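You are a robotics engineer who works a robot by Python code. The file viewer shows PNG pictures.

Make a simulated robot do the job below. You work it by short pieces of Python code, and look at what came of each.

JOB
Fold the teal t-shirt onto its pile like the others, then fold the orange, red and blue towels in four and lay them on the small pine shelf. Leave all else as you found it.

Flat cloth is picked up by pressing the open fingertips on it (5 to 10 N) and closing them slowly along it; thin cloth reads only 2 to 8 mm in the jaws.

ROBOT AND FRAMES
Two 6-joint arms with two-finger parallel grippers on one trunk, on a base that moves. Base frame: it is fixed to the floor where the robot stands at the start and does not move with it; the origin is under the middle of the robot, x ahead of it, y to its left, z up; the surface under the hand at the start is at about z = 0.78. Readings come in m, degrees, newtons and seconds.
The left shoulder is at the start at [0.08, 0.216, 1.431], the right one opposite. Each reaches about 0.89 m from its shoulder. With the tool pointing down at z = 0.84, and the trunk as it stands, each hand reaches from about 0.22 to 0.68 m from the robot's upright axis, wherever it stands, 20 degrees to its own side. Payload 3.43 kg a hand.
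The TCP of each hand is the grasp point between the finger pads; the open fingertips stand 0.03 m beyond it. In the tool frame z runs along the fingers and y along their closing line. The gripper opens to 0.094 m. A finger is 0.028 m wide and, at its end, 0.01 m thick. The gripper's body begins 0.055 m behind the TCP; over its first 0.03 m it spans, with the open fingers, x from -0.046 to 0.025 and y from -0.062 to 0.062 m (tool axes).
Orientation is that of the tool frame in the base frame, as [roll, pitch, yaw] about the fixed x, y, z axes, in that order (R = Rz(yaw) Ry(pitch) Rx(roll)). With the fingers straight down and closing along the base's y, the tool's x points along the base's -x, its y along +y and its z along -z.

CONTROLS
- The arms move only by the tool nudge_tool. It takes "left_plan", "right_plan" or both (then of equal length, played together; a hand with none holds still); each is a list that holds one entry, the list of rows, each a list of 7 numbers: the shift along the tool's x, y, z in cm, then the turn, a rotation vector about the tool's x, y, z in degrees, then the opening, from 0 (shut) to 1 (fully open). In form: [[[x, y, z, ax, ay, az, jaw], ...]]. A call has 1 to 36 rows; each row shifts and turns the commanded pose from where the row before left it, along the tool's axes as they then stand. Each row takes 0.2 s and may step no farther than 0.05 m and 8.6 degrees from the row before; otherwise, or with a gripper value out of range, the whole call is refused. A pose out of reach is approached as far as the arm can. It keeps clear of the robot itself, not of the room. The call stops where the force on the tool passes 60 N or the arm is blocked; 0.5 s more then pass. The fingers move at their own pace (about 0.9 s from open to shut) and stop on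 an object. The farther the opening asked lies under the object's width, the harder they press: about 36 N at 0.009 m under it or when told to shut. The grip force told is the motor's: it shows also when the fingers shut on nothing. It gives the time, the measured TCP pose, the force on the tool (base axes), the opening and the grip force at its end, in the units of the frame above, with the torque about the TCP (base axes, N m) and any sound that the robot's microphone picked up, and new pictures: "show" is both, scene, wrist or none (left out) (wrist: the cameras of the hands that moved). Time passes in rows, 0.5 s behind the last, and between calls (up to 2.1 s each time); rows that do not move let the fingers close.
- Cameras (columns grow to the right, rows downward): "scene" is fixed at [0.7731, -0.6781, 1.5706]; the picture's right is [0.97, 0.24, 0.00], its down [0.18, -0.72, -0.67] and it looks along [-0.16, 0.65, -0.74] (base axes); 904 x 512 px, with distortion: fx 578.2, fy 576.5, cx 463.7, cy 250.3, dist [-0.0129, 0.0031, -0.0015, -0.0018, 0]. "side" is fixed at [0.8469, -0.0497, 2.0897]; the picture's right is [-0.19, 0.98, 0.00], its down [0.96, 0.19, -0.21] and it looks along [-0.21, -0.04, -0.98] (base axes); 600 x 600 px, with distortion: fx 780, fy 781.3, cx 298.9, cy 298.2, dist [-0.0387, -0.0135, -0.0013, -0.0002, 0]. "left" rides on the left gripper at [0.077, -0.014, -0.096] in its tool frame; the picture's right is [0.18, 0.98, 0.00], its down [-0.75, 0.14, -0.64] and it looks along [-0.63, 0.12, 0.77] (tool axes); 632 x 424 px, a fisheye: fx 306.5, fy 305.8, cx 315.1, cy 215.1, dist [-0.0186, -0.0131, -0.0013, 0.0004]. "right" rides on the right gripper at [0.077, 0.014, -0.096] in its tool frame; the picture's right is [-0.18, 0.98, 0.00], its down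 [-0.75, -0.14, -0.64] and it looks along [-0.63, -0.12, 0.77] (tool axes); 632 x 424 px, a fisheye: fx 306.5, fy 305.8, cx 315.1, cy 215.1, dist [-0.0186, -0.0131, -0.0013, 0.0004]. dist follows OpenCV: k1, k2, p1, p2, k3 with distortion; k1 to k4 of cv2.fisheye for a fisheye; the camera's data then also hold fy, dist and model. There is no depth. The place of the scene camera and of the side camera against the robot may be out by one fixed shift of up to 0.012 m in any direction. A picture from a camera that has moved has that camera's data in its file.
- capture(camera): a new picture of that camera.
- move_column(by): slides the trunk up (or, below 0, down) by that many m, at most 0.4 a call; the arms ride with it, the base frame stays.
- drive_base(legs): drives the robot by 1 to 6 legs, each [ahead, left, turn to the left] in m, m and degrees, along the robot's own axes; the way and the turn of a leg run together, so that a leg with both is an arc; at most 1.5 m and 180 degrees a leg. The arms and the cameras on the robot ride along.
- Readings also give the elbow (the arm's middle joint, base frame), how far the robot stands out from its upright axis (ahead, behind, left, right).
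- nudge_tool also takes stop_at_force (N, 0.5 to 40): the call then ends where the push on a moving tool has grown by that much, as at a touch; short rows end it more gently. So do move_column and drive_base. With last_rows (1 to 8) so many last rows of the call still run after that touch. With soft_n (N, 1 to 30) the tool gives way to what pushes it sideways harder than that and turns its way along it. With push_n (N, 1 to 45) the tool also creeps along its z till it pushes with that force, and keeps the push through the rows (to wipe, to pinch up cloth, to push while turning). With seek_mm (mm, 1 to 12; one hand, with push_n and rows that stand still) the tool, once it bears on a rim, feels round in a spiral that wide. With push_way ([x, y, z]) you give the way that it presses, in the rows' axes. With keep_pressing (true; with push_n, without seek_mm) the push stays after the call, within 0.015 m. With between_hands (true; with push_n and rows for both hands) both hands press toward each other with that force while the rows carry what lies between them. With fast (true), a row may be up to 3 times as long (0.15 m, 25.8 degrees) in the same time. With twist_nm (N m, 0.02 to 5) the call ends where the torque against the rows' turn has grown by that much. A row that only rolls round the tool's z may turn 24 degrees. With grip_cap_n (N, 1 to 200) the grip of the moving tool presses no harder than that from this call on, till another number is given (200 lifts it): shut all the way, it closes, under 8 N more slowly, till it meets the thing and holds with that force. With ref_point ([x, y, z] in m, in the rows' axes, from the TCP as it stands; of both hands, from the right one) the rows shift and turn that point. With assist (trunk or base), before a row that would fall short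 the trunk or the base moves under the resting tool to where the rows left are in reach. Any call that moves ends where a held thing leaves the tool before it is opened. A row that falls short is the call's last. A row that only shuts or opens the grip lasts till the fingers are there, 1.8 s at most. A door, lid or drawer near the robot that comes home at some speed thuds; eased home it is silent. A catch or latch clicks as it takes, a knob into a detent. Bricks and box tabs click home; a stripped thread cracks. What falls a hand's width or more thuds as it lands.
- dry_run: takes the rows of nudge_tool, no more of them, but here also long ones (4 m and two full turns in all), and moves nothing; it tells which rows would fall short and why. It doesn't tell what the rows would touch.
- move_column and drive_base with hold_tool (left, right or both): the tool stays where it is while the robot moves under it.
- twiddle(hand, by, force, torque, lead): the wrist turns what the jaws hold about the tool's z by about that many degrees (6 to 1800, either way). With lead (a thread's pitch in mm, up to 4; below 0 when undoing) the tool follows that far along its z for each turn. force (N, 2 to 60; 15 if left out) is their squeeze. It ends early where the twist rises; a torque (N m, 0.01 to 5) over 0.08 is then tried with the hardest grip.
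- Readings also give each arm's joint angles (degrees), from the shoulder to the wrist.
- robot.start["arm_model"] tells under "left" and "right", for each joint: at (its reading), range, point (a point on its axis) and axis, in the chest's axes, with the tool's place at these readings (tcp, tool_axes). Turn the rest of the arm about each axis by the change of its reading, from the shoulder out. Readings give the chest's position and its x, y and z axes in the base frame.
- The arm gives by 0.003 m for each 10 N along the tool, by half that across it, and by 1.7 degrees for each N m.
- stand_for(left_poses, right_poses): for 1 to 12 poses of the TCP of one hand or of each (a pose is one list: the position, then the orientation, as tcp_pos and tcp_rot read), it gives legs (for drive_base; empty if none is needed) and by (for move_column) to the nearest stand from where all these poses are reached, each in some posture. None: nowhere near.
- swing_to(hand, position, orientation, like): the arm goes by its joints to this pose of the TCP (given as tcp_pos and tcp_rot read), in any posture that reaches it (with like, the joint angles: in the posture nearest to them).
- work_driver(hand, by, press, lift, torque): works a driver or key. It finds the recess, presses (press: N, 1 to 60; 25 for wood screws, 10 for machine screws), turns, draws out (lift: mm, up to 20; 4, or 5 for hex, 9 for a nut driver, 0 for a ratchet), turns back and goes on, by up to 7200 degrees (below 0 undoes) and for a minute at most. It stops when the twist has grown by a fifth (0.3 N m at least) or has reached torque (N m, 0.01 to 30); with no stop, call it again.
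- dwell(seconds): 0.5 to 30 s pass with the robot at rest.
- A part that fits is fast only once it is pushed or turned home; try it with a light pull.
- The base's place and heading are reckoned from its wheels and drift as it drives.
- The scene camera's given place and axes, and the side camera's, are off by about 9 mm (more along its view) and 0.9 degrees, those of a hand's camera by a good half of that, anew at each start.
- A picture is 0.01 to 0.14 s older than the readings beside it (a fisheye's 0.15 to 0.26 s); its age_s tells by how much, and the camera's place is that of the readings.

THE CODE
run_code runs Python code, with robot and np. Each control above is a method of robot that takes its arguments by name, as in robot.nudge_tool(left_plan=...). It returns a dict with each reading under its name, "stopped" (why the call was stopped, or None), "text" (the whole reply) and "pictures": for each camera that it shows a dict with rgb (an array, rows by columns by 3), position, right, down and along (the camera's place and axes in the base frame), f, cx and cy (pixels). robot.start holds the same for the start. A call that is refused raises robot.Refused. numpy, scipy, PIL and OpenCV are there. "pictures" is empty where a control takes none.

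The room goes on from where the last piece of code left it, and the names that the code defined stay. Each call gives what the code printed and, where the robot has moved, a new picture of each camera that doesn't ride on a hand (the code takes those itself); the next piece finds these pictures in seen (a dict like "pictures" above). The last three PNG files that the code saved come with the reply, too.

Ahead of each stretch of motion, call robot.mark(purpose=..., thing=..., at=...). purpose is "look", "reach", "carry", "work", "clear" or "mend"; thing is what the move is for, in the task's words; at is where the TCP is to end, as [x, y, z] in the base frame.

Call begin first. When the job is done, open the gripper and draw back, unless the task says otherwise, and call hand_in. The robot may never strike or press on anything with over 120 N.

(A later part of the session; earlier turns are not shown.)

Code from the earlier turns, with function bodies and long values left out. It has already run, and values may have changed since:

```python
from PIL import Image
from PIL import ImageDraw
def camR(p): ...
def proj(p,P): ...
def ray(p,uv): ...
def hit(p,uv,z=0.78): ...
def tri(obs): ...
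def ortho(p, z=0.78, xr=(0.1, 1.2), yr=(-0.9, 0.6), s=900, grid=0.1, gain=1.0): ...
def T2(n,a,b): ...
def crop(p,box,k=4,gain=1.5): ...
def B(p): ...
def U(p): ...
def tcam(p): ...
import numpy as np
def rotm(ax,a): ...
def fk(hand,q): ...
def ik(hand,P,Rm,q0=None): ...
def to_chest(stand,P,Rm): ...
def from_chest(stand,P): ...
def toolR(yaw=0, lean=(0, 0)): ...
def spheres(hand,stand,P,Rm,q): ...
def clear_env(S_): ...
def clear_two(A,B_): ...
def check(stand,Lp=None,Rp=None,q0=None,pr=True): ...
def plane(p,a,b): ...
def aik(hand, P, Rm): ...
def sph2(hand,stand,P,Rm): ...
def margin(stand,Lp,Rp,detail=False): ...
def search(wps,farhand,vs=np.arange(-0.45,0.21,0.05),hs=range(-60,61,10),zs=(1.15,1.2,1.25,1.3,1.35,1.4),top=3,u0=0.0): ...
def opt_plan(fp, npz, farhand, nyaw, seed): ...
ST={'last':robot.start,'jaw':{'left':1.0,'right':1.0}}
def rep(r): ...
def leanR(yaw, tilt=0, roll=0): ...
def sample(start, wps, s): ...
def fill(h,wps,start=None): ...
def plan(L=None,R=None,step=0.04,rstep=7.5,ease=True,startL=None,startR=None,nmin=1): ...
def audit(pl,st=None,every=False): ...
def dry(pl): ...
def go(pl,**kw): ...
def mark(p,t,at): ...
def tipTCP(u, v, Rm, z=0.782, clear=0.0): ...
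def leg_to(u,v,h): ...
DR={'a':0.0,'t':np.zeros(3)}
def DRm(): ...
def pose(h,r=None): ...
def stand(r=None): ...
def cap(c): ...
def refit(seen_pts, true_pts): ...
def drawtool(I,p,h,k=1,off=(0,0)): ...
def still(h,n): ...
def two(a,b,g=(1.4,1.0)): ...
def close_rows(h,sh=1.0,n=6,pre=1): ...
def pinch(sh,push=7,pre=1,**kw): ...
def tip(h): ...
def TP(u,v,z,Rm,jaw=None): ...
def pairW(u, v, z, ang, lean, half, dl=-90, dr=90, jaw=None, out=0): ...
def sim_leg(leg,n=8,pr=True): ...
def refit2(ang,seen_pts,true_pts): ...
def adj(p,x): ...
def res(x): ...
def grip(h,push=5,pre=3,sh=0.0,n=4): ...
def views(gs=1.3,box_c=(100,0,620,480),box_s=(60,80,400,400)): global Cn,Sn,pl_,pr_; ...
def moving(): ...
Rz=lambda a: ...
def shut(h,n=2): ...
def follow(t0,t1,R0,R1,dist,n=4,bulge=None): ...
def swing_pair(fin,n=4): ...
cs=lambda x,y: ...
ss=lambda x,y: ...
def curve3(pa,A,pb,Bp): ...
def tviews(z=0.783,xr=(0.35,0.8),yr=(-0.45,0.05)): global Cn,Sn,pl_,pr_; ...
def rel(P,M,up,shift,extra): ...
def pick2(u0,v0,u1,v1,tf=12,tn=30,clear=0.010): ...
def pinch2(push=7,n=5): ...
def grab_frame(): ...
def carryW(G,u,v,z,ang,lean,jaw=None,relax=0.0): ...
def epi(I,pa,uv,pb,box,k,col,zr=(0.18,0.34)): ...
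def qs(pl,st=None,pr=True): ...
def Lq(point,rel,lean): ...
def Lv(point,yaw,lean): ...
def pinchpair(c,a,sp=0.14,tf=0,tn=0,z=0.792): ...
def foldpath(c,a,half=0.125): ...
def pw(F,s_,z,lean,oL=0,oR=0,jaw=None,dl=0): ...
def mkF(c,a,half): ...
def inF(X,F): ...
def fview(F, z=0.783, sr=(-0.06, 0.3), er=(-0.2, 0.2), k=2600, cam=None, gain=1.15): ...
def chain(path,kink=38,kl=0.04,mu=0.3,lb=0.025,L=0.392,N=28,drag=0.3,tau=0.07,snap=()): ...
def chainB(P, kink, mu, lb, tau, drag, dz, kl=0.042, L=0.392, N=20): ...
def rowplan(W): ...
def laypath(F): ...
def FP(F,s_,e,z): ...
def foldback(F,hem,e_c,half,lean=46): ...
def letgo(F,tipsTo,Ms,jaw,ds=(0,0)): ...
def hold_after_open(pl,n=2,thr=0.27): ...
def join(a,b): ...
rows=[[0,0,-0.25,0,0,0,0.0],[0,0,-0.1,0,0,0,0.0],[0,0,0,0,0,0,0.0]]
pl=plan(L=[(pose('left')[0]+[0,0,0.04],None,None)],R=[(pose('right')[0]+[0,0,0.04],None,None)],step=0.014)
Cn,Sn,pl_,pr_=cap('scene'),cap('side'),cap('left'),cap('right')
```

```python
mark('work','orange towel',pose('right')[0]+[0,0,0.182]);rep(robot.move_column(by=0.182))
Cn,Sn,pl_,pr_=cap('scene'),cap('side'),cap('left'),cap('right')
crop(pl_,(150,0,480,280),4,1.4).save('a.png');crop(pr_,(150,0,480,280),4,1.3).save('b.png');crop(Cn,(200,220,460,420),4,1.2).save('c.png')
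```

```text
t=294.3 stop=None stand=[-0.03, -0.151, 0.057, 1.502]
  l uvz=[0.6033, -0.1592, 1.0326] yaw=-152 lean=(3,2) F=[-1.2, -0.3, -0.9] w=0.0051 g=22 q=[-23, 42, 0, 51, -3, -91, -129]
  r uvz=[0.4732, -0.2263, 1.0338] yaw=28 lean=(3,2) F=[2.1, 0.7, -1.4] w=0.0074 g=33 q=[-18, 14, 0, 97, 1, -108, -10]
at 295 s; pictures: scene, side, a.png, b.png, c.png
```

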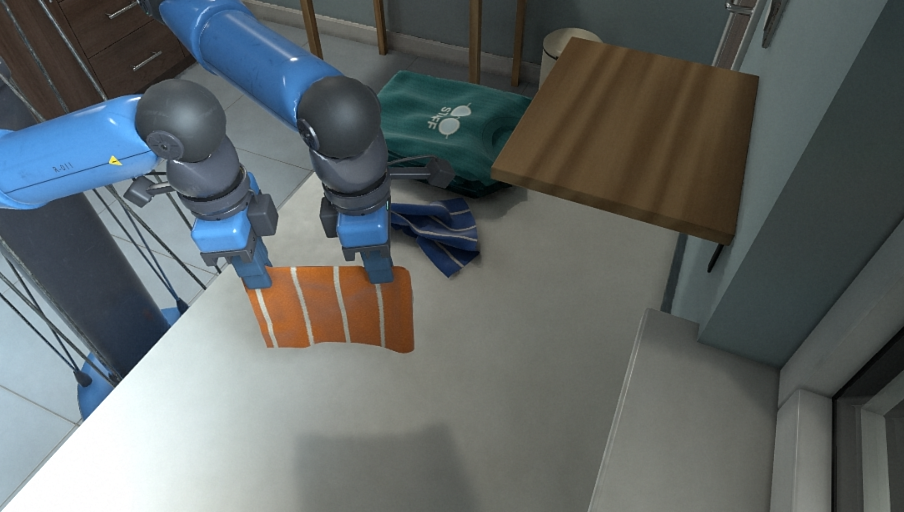

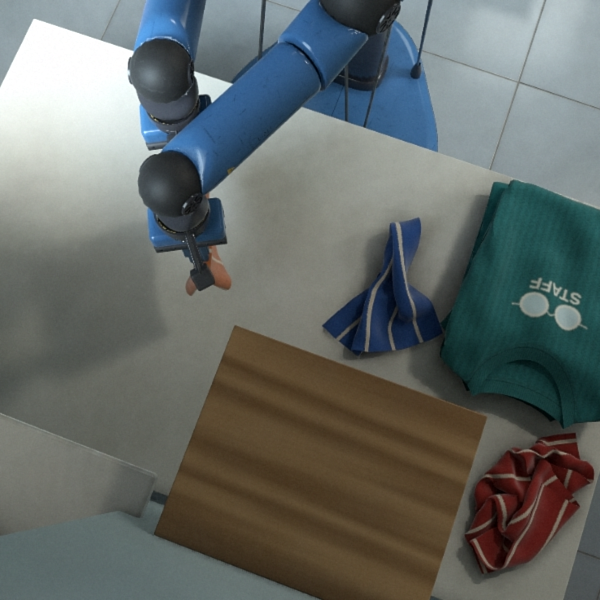

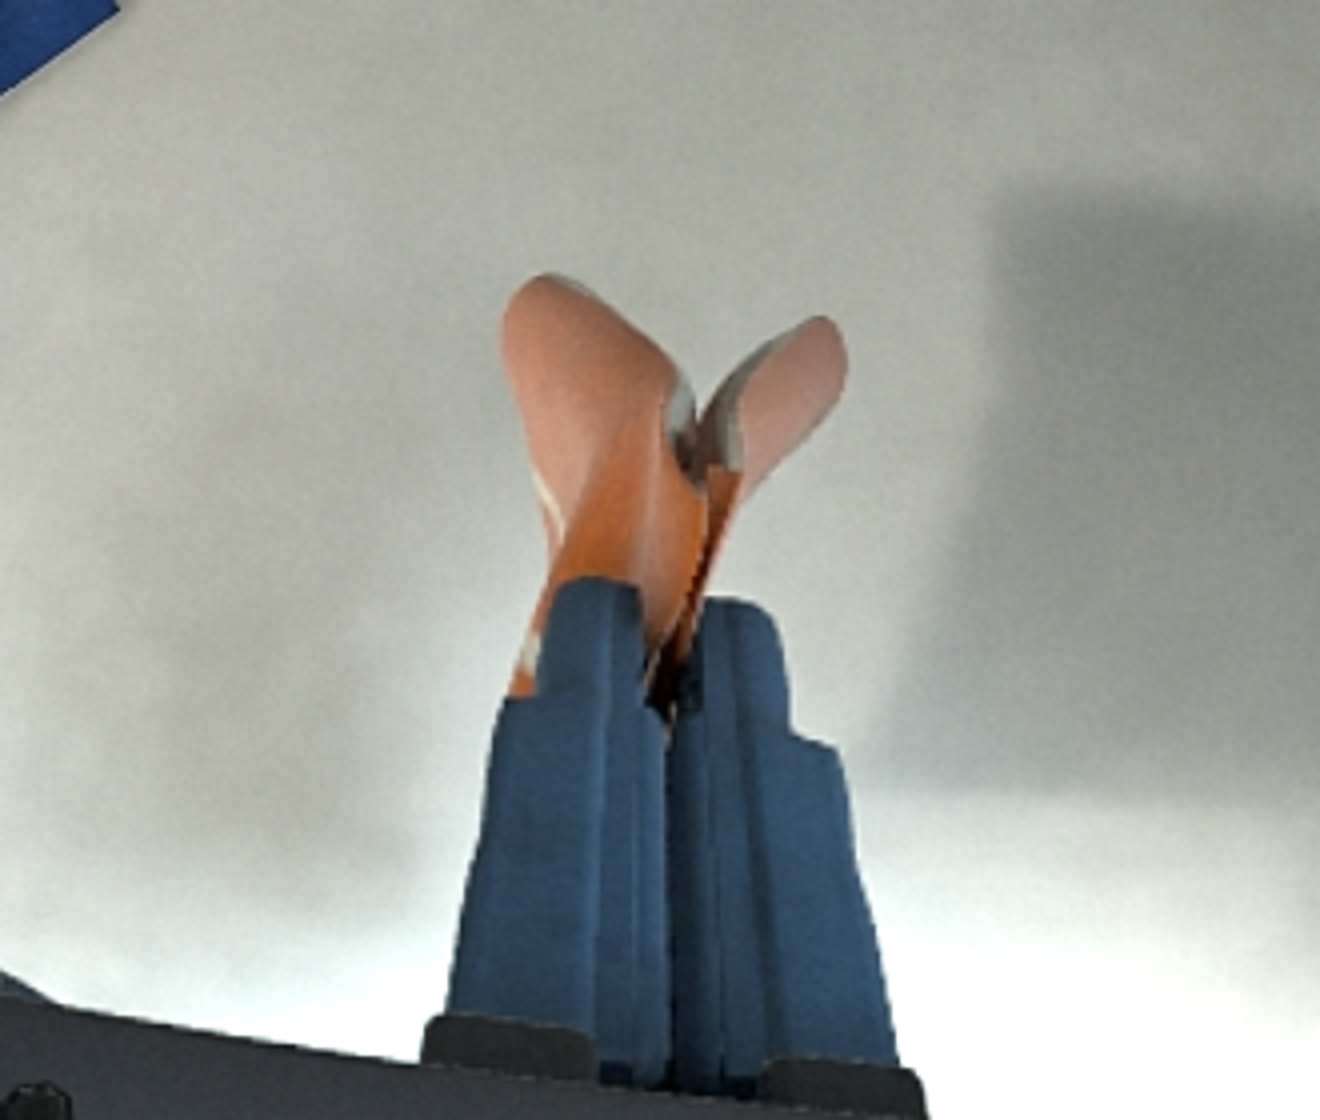

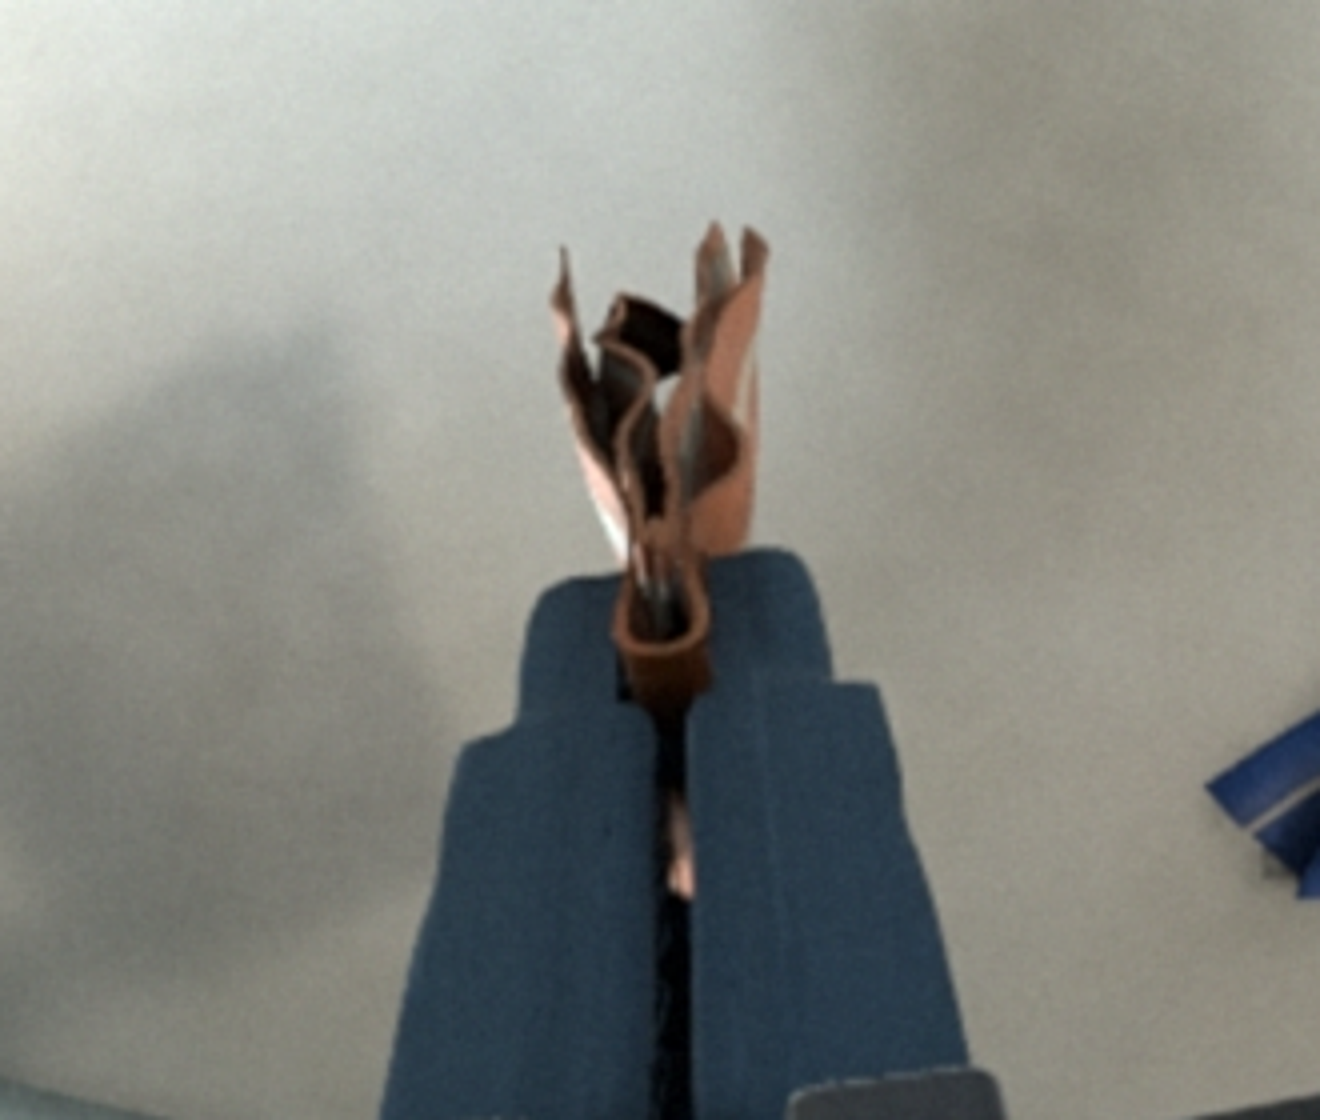

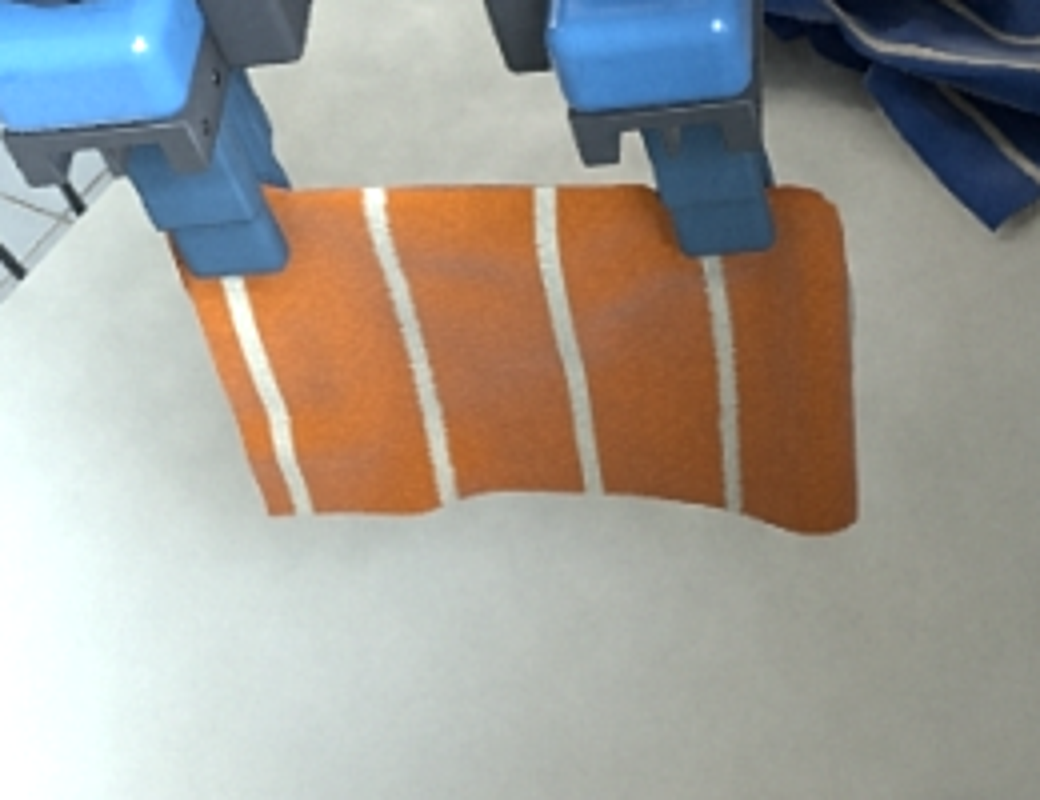

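```python
G=grab_frame();print(G['ang'],G['m'],[ (h,G['loc'][h][0].round(3)) for h in G['loc']])
W=[carryW(G,0.57,-0.19,1.07,-45,12),carryW(G,0.615,-0.17,1.19,-20,35),carryW(G,0.675,-0.135,1.31,0,62)]
pl=plan(L=[w[0] for w in W],R=[w[1] for w in W],step=0.035,rstep=7.0);audit(pl);d=dry(pl)
q=qs(pl,pr=False);print(np.hstack([q['left'],q['right']]).round().astype(int)[::3])
s2=(0.005,0.085,0,1.502)
for a_ in ((0.90,1.265,70),(0.87,1.225,68),(0.83,1.18,63),(0.794,1.153,58)):
    w=carryW(G,a_[0],0.11,a_[1],0,a_[2]);print(a_,margin(s2,w[0][:2],w[1][:2],True))
```

```text
-62.72954072742401 [ 0.53984931 -0.19187516  1.00325817] [('left', array([-0.   ,  0.073, -0.001])), ('right', array([ 0.   , -0.073,  0.001]))]
rows 15 tightest [((0.015, 0), 'two'), ((0.015, 4), 'rightj6'), ((0.031, 1), 'leftshelf'), ((0.036, 0), 'leftreach'), ((0.06, 4), 'rightcol')]
DRY every row is in reach
[[ -23   42   51   -3  -90 -129    0  -18   14   97    1 -108  -10    0]
 [ -20   37   68    1  -95 -118    0  -19   18  100   -8 -111  -26    0]
 [ -18   32   86    1  -96 -105    0  -21   21  105  -16 -109  -44    0]
 [ -16   30  100   -2  -95  -92    0  -21   25  109  -20 -103  -61    0]
 [ -18   28  109  -12  -87  -83    0  -20   27  112  -18  -90  -72    0]
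 [ -19   29  110  -21  -80  -76    0  -19   29  110  -14  -79  -79    0]]
(0.9, 1.265, 70) [(0.048, 'rightreach'), (0.05, 'two'), (0.052, 'leftreach')]
(0.87, 1.225, 68) [(0.05, 'two'), (0.063, 'leftshelf'), (0.063, 'rightshelf')]
(0.83, 1.18, 63) [(0.028, 'leftshelf'), (0.028, 'rightshelf'), (0.05, 'two')]
(0.794, 1.153, 58) [(0.014, 'leftshelf'), (0.014, 'rightshelf'), (0.05, 'two')]
at 295 s; pictures: scene, side
```

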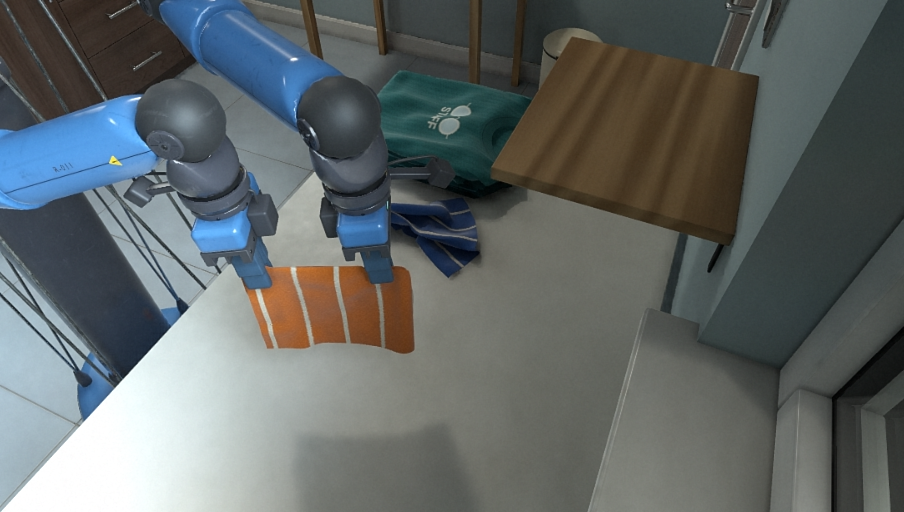

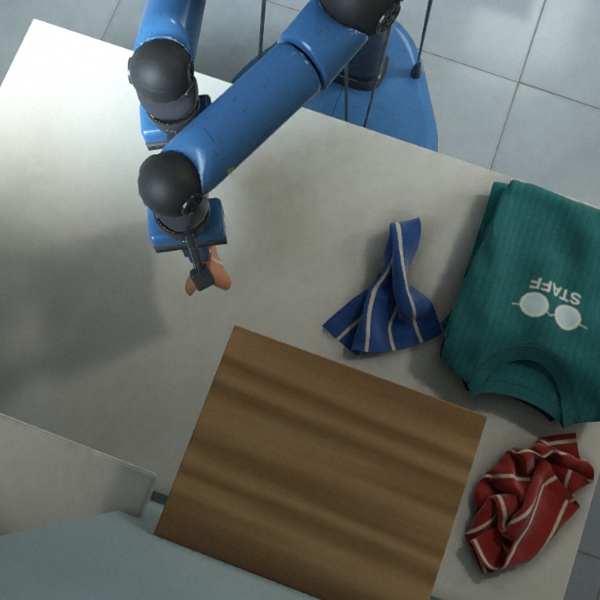

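```python
mark('carry','orange towel',pl['right']['P'][-1]);go(pl)
leg=leg_to(0.0,0.085,0.0);print(leg,sim_leg(leg,pr=False))
mark('carry','orange towel',pose('right')[0]+[0.03,0.236,0]);rep(robot.drive_base(legs=[leg]))
Cn,Sn,pl_,pr_=cap('scene'),cap('side'),cap('left'),cap('right')
two(pl_,pr_,(1.2,1.2)).save('c.png')
I=crop(Sn,(200,150,560,450),3,1.2);drawtool(I,Sn,'left',3,(200,150));drawtool(I,Sn,'right',3,(200,150));I.save('a.png')
I=crop(Cn,(380,0,700,220),4,1.2);drawtool(I,Cn,'left',4,(380,0));drawtool(I,Cn,'right',4,(380,0));I.save('b.png')
```

```text
t=298.5 stop=None stand=[-0.03, -0.151, 0.057, 1.502]
  l uvz=[0.6483, -0.064, 1.3242] yaw=-88 lean=(62,8) F=[-1.4, -2.8, -3.0] w=0.0048 g=21 q=[-19, 29, 0, 111, -21, -80, -76]
  r uvz=[0.6502, -0.2096, 1.3245] yaw=92 lean=(62,6) F=[0.2, 1.4, -3.7] w=0.0072 g=31 q=[-19, 29, 0, 110, -14, -79, -79]
  left joints allow a turn about the tool's z of: [90.0, -240.0]
  right joints allow a turn about the tool's z of: [250.0, -90.0]
[0.030368541354105685, 0.23565662438549004, -0.057322564221085344] 0.18713726558433139
t=301.0 stop=None stand=[0.001, 0.094, 0.208, 1.503]
  l uvz=[0.6787, 0.1819, 1.3242] yaw=-88 lean=(62,8) F=[-0.2, -2.8, -1.9] w=0.0048 g=21 q=[-19, 29, 0, 111, -21, -80, -76]
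  r uvz=[0.681, 0.0362, 1.3243] yaw=92 lean=(62,6) F=[0.4, 1.1, -2.3] w=0.0072 g=32 q=[-19, 29, 0, 110, -14, -79, -79]
at 301 s; pictures: scene, side, c.png, a.png, b.png
```

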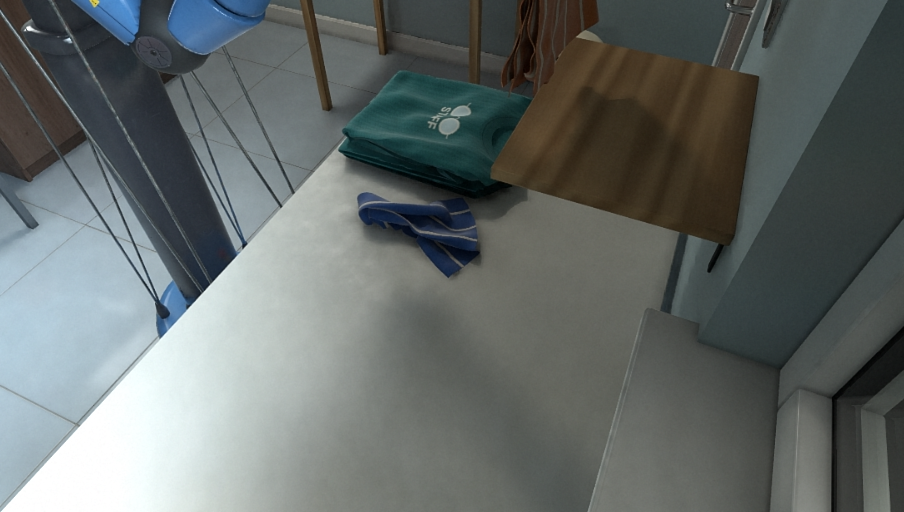

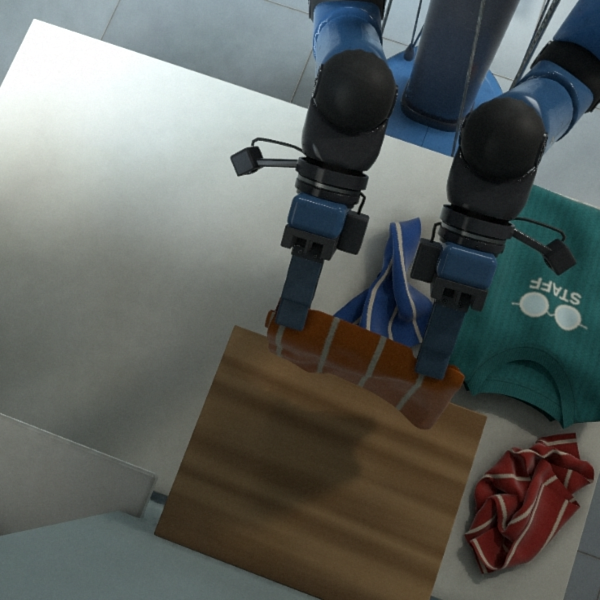

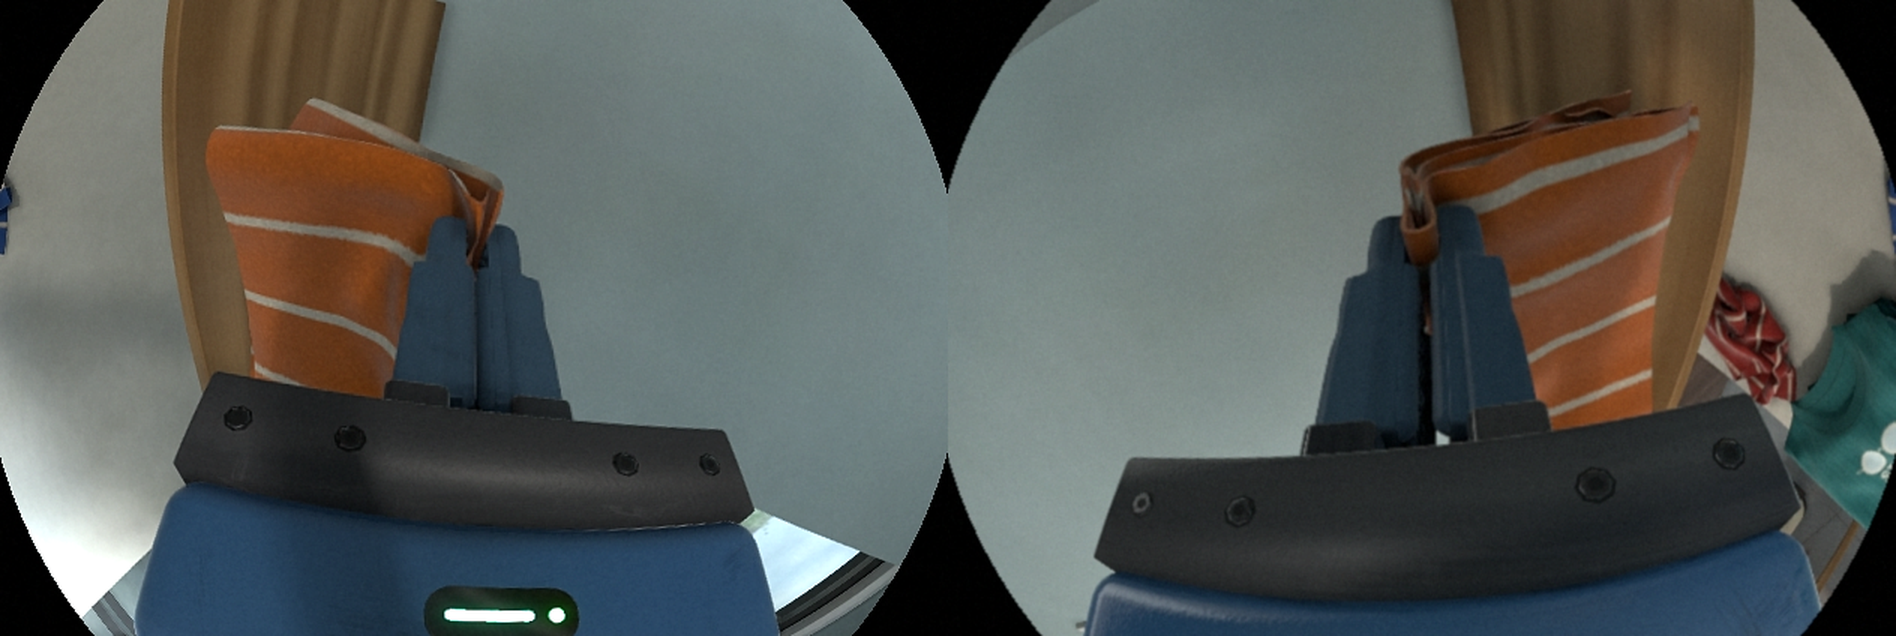

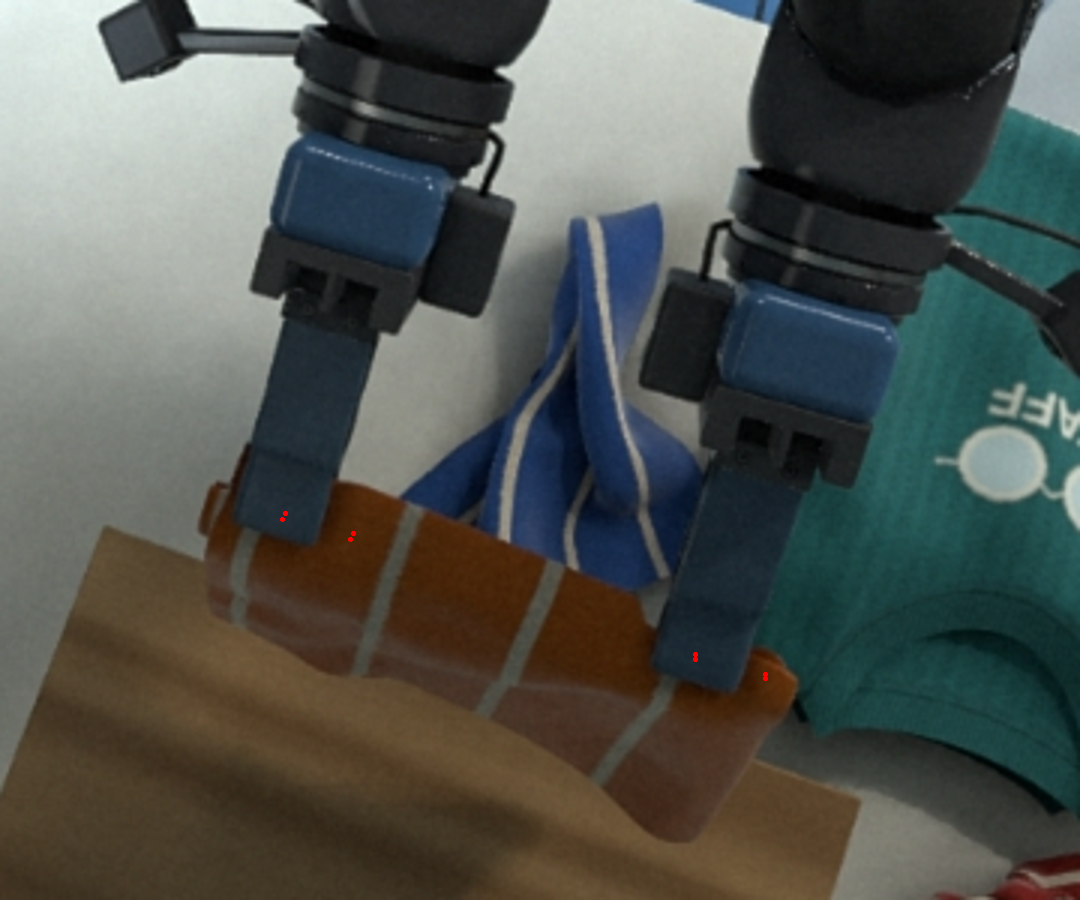

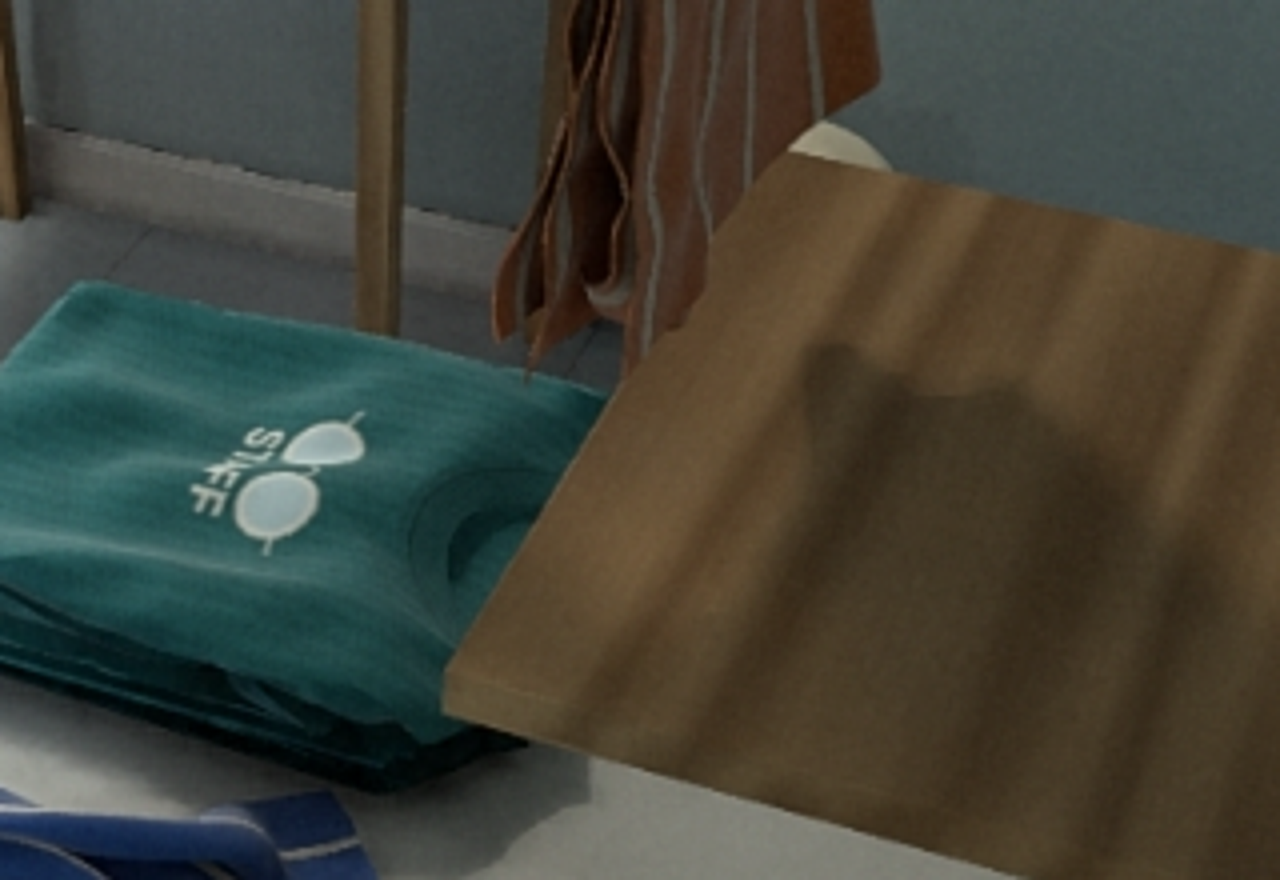

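```python
DR['t']=DR['t']+np.array([0.001,-0.010,0]);Cn,Sn,pl_,pr_=cap('scene'),cap('side'),cap('left'),cap('right')
for n,o in (('near outer',[(Cn,(504.5,85)),(pr_,(499,87))]),('near inner',[(Cn,(512,95)),(pr_,(499.5,71))]),('far outer',[(Cn,(535,97)),(pr_,(454.5,61))]),('L far',[(Cn,(600,21)),(pl_,(208,66)),(Sn,(426,430))])):
    X,e=tri(o);print(n,X.round(3),np.round(e,4))
print(tip('left'),tip('right'))
I=crop(pr_,(400,30,560,150),7,1.8);I.save('a.png');crop(Cn,(480,0,620,110),9,1.9).save('b.png')
print([hit(pl_,uv,1.131).round(3) for uv in((297,2),(110,80),(118,180))],[hit(pr_,uv,1.131).round(3) for uv in((337,2),(347,80),(535,60),(515,180))])
```

```text
near outer [0.688 0.008 1.194] [0.007 0.007]
near inner [0.697 0.002 1.184] [0.0101 0.0101]
far outer [0.727 0.002 1.191] [0.0073 0.0073]
L far [0.753 0.201 1.195] [0.0045 0.0056 0.0017]
[0.70617486 0.17395354 1.31021053] [0.7083944  0.02782107 1.31007813]
[array([0.959, 0.268, 1.131]), array([0.697, 0.189, 1.131]), array([0.697, 0.097, 1.131])] [array([ 0.949, -0.035,  1.131]), array([0.955, 0.082, 1.131]), array([ 0.685, -0.009,  1.131]), array([0.684, 0.103, 1.131])]
at 302 s; pictures: a.png, b.png
```

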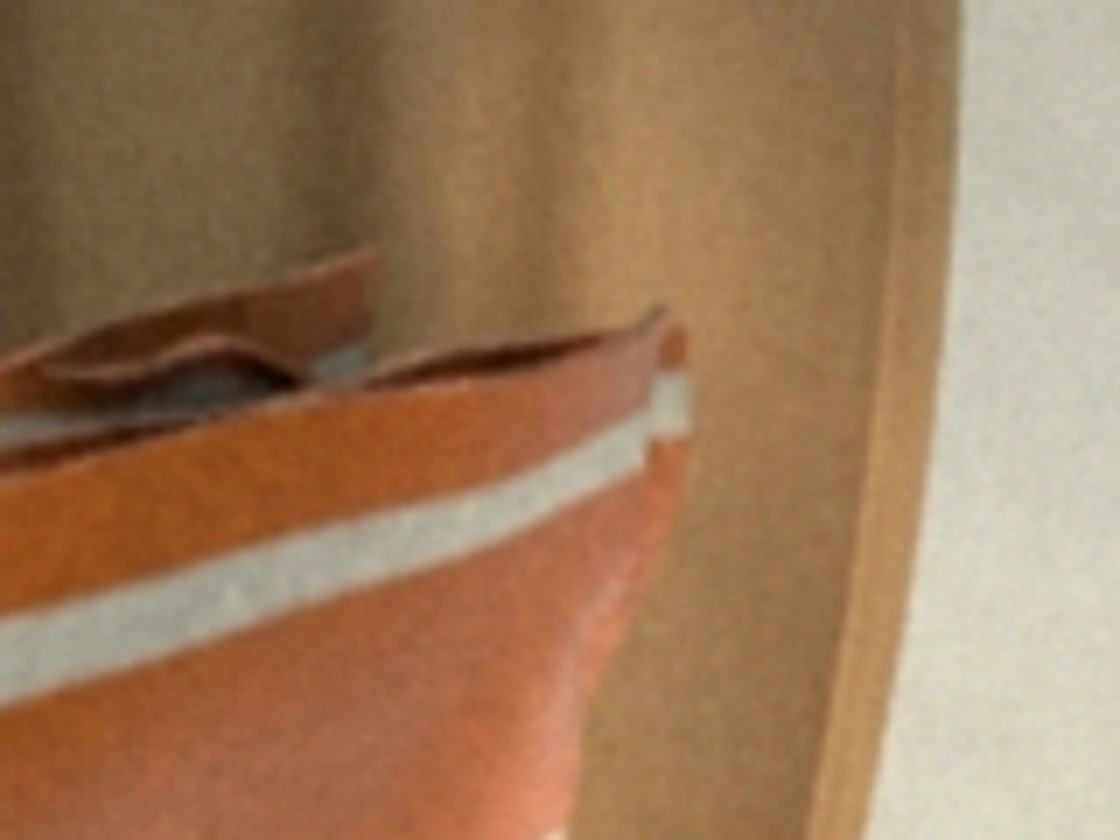

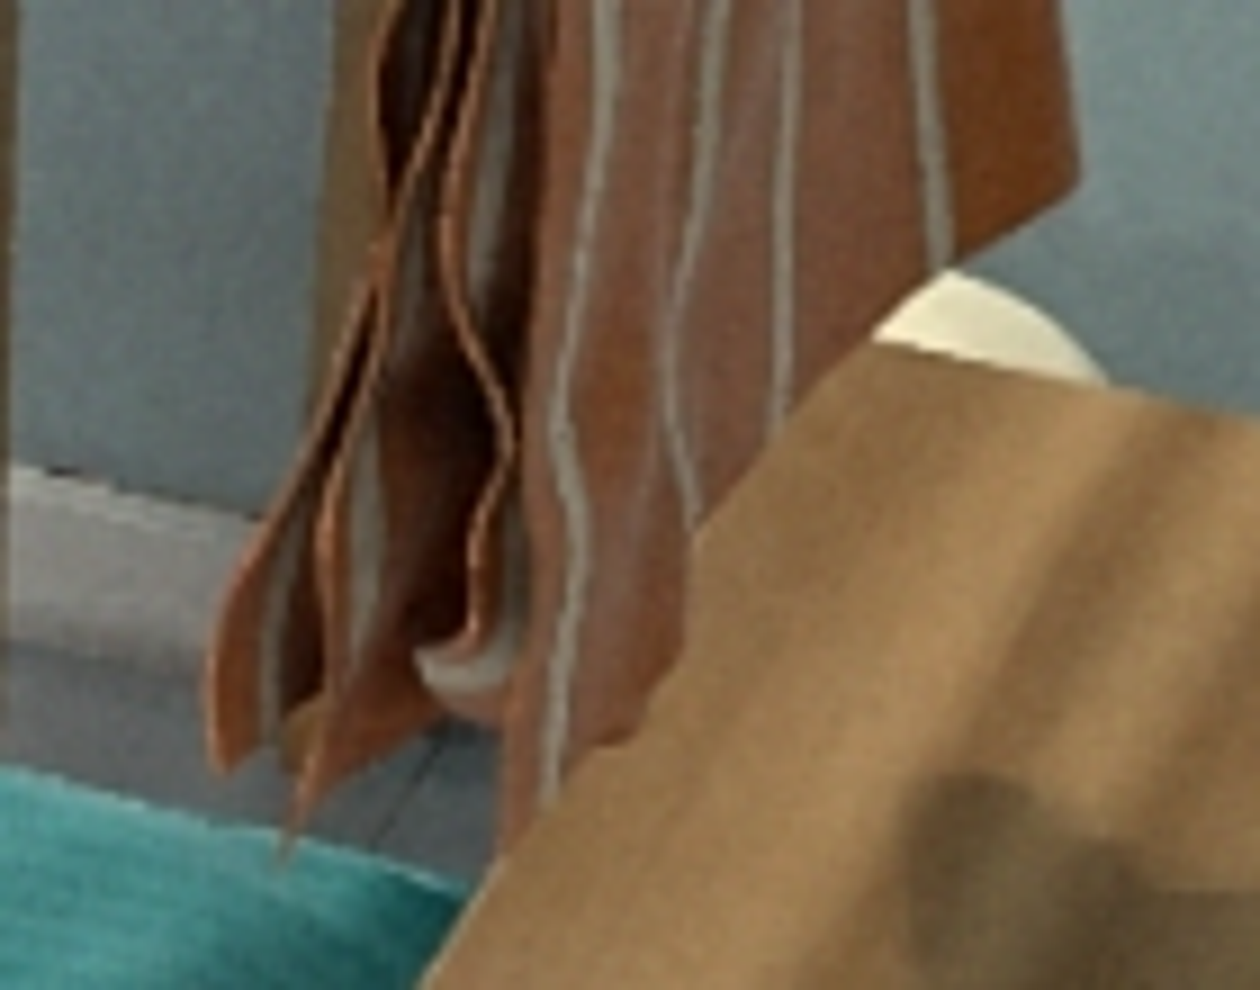

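```python
SH=np.array([[0.706,-0.055,1.131],[0.706,0.274,1.131],[0.975,0.274,1.131],[0.975,-0.055,1.131]])
def outline(p,k,box,gain,pts=SH,col=(255,0,0)):
    I=crop(p,box,k,gain);D=ImageDraw.Draw(I)
    for i in range(len(pts)):
        for f in np.linspace(0,1,25):
            u,v=(proj(p,pts[i]*(1-f)+pts[(i+1)%len(pts)]*f)-box[:2]+.5)*k;D.ellipse([u-1.5,v-1.5,u+1.5,v+1.5],fill=col)
    return I
Image.fromarray(np.hstack([np.array(outline(pl_,3,(80,0,330,270),1.5)),np.array(outline(pr_,3,(310,0,560,270),1.5))])).save('a.png')
outline(Cn,4,(470,20,780,260),1.4).save('b.png');outline(Sn,3,(140,300,520,600),1.4).save('c.png')
```

```text
at 302 s; pictures: a.png, b.png, c.png
```

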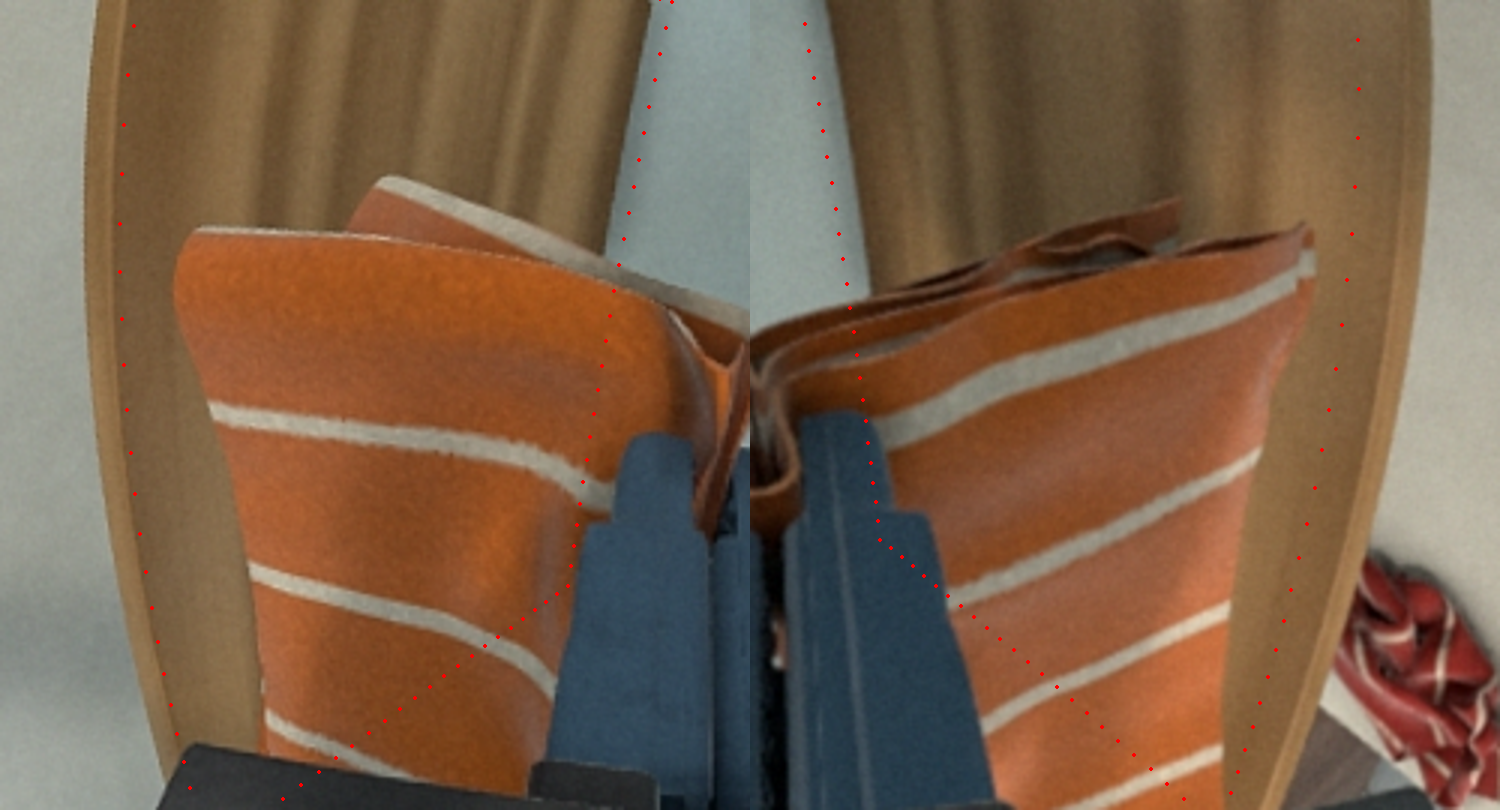

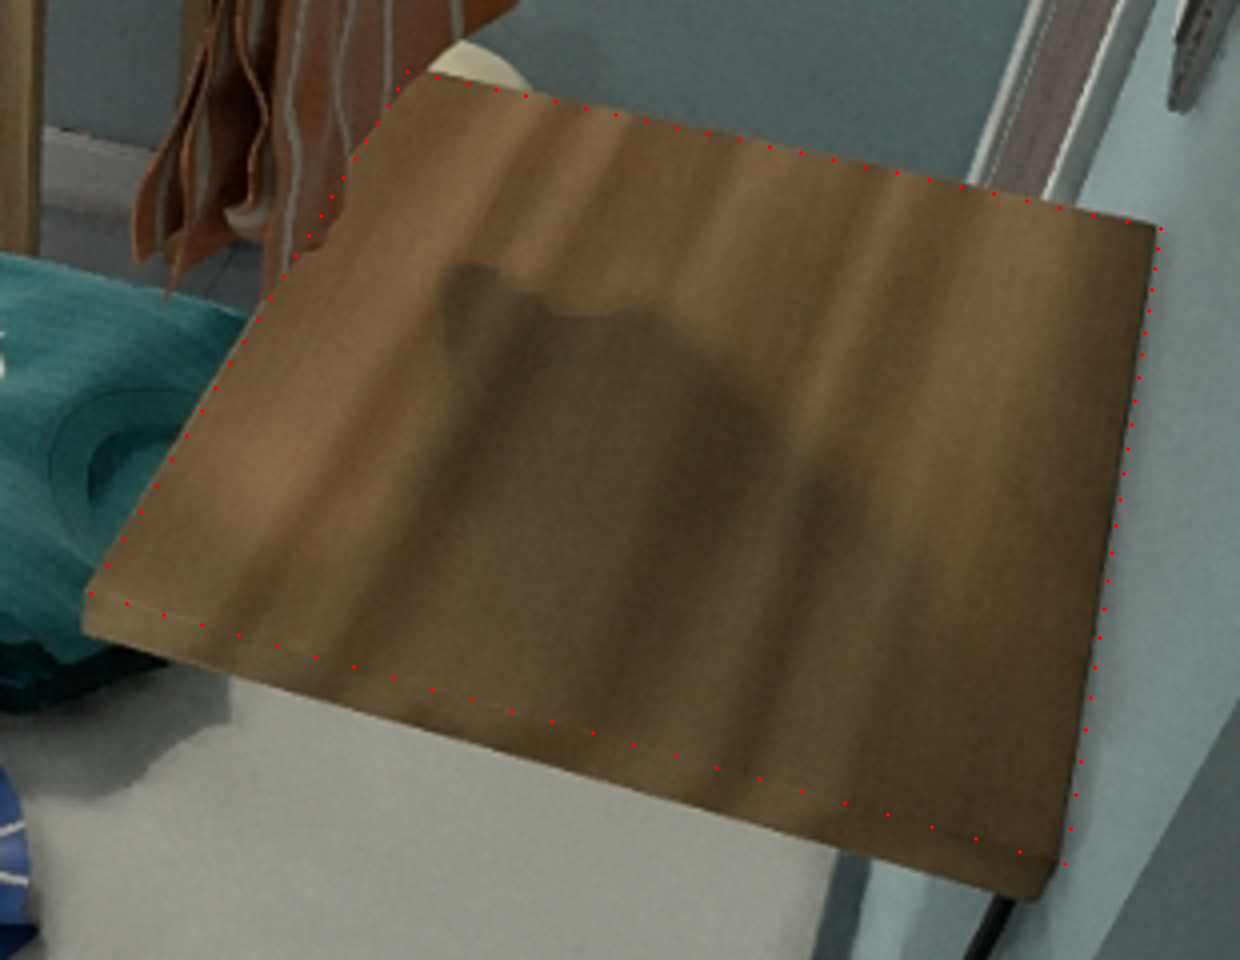

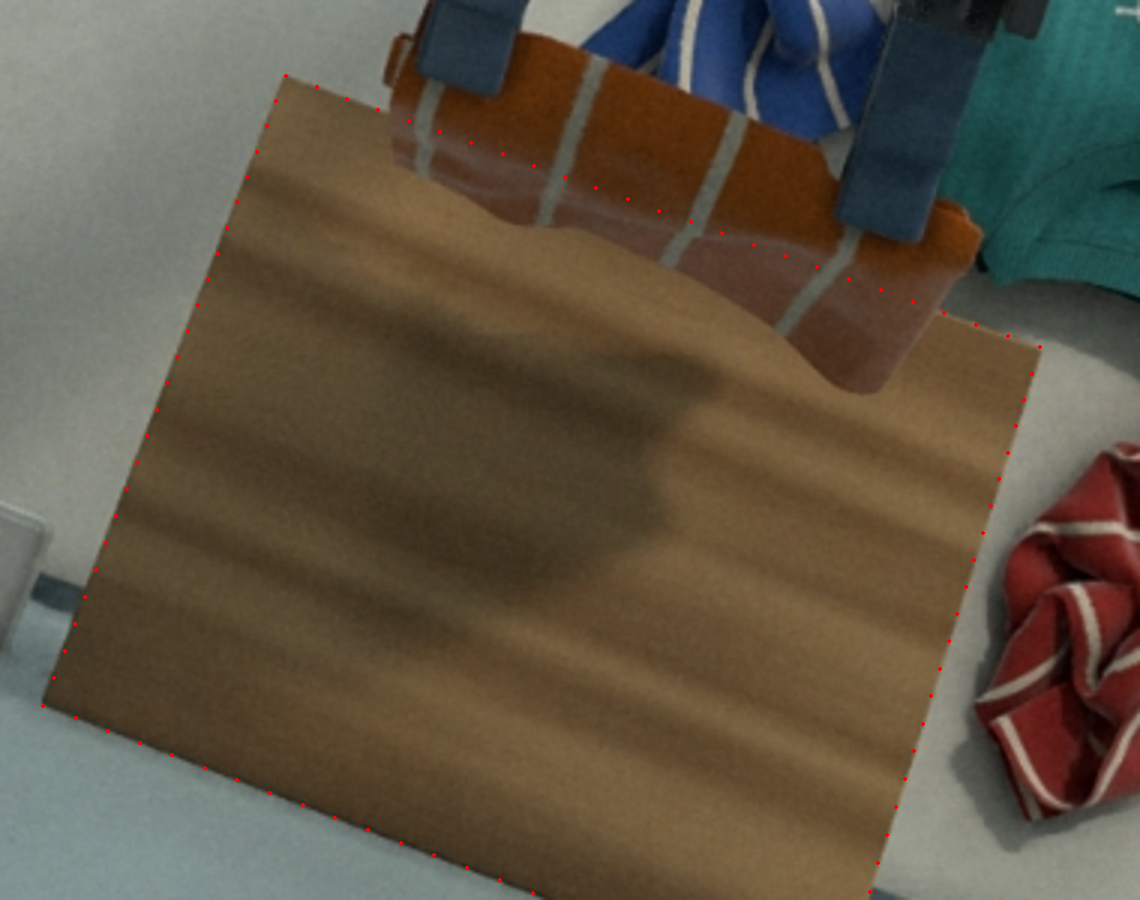

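```python
DR['t']=DR['t']+np.array([0.004,0,0])
def shelfpath(G,dz=0.0,dzf=0.0,v=0.106,du=0.0):
    return [carryW(G,u+du,v,z,0,l) for u,z,l in ((0.85,1.30+dz,68),(0.905,1.268+dz,72),(0.893,1.249+dz,72),(0.858,1.234+dz,69),(0.815,1.19+(dz+dzf)/2,63),(0.782,1.152+dzf,56))]
W=shelfpath(G)
pl=plan(L=[w[0] for w in W],R=[w[1] for w in W],step=0.028);audit(pl);d=dry(pl)
print((pl['left']['P']+0.03*pl['left']['M'][:,:,2]).round(3))
if 'every row' in d['text']:
    mark('carry','orange towel',pl['right']['P'][-1]);go(pl)
    Cn,Sn,pl_,pr_=cap('scene'),cap('side'),cap('left'),cap('right')
    two(pl_,pr_,(1.3,1.3)).save('c.png');crop(Cn,(470,20,780,260),4,1.5).save('b.png');crop(Sn,(140,280,520,600),3,1.4).save('a.png')
```

```text
rows 15 tightest [((0.021, 15), 'leftshelf'), ((0.022, 15), 'rightshelf'), ((0.046, 8), 'rightreach'), ((0.048, 0), 'two'), ((0.048, 8), 'leftreach')]
DRY every row is in reach
[[0.71  0.174 1.31 ]
 [0.725 0.175 1.31 ]
 [0.753 0.176 1.309]
 [0.78  0.177 1.308]
 [0.807 0.178 1.306]
 [0.834 0.179 1.303]
 [0.861 0.179 1.297]
 [0.886 0.179 1.286]
 [0.905 0.179 1.268]
 [0.89  0.179 1.247]
 [0.864 0.179 1.237]
 [0.841 0.179 1.219]
 [0.822 0.179 1.198]
 [0.803 0.179 1.177]
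 [0.789 0.179 1.16 ]
 [0.782 0.179 1.152]]
t=305.8 stop=None stand=[0.006, 0.08, 0.179, 1.503]
  l uvz=[0.7573, 0.1751, 1.1693] yaw=-89 lean=(56,7) F=[-0.7, -1.4, -2.9] w=0.0047 g=20 q=[-15, 30, 0, 81, -19, -58, -70]
  r uvz=[0.7572, 0.0282, 1.1693] yaw=92 lean=(56,6) F=[0.8, 3.0, -1.9] w=0.0072 g=31 q=[-17, 30, 0, 80, -13, -56, -74]
  left joints allow a turn about the tool's z of: [100.0, -240.0]
  right joints allow a turn about the tool's z of: [240.0, -90.0]
at 306 s; pictures: scene, side, c.png, b.png, a.png
```

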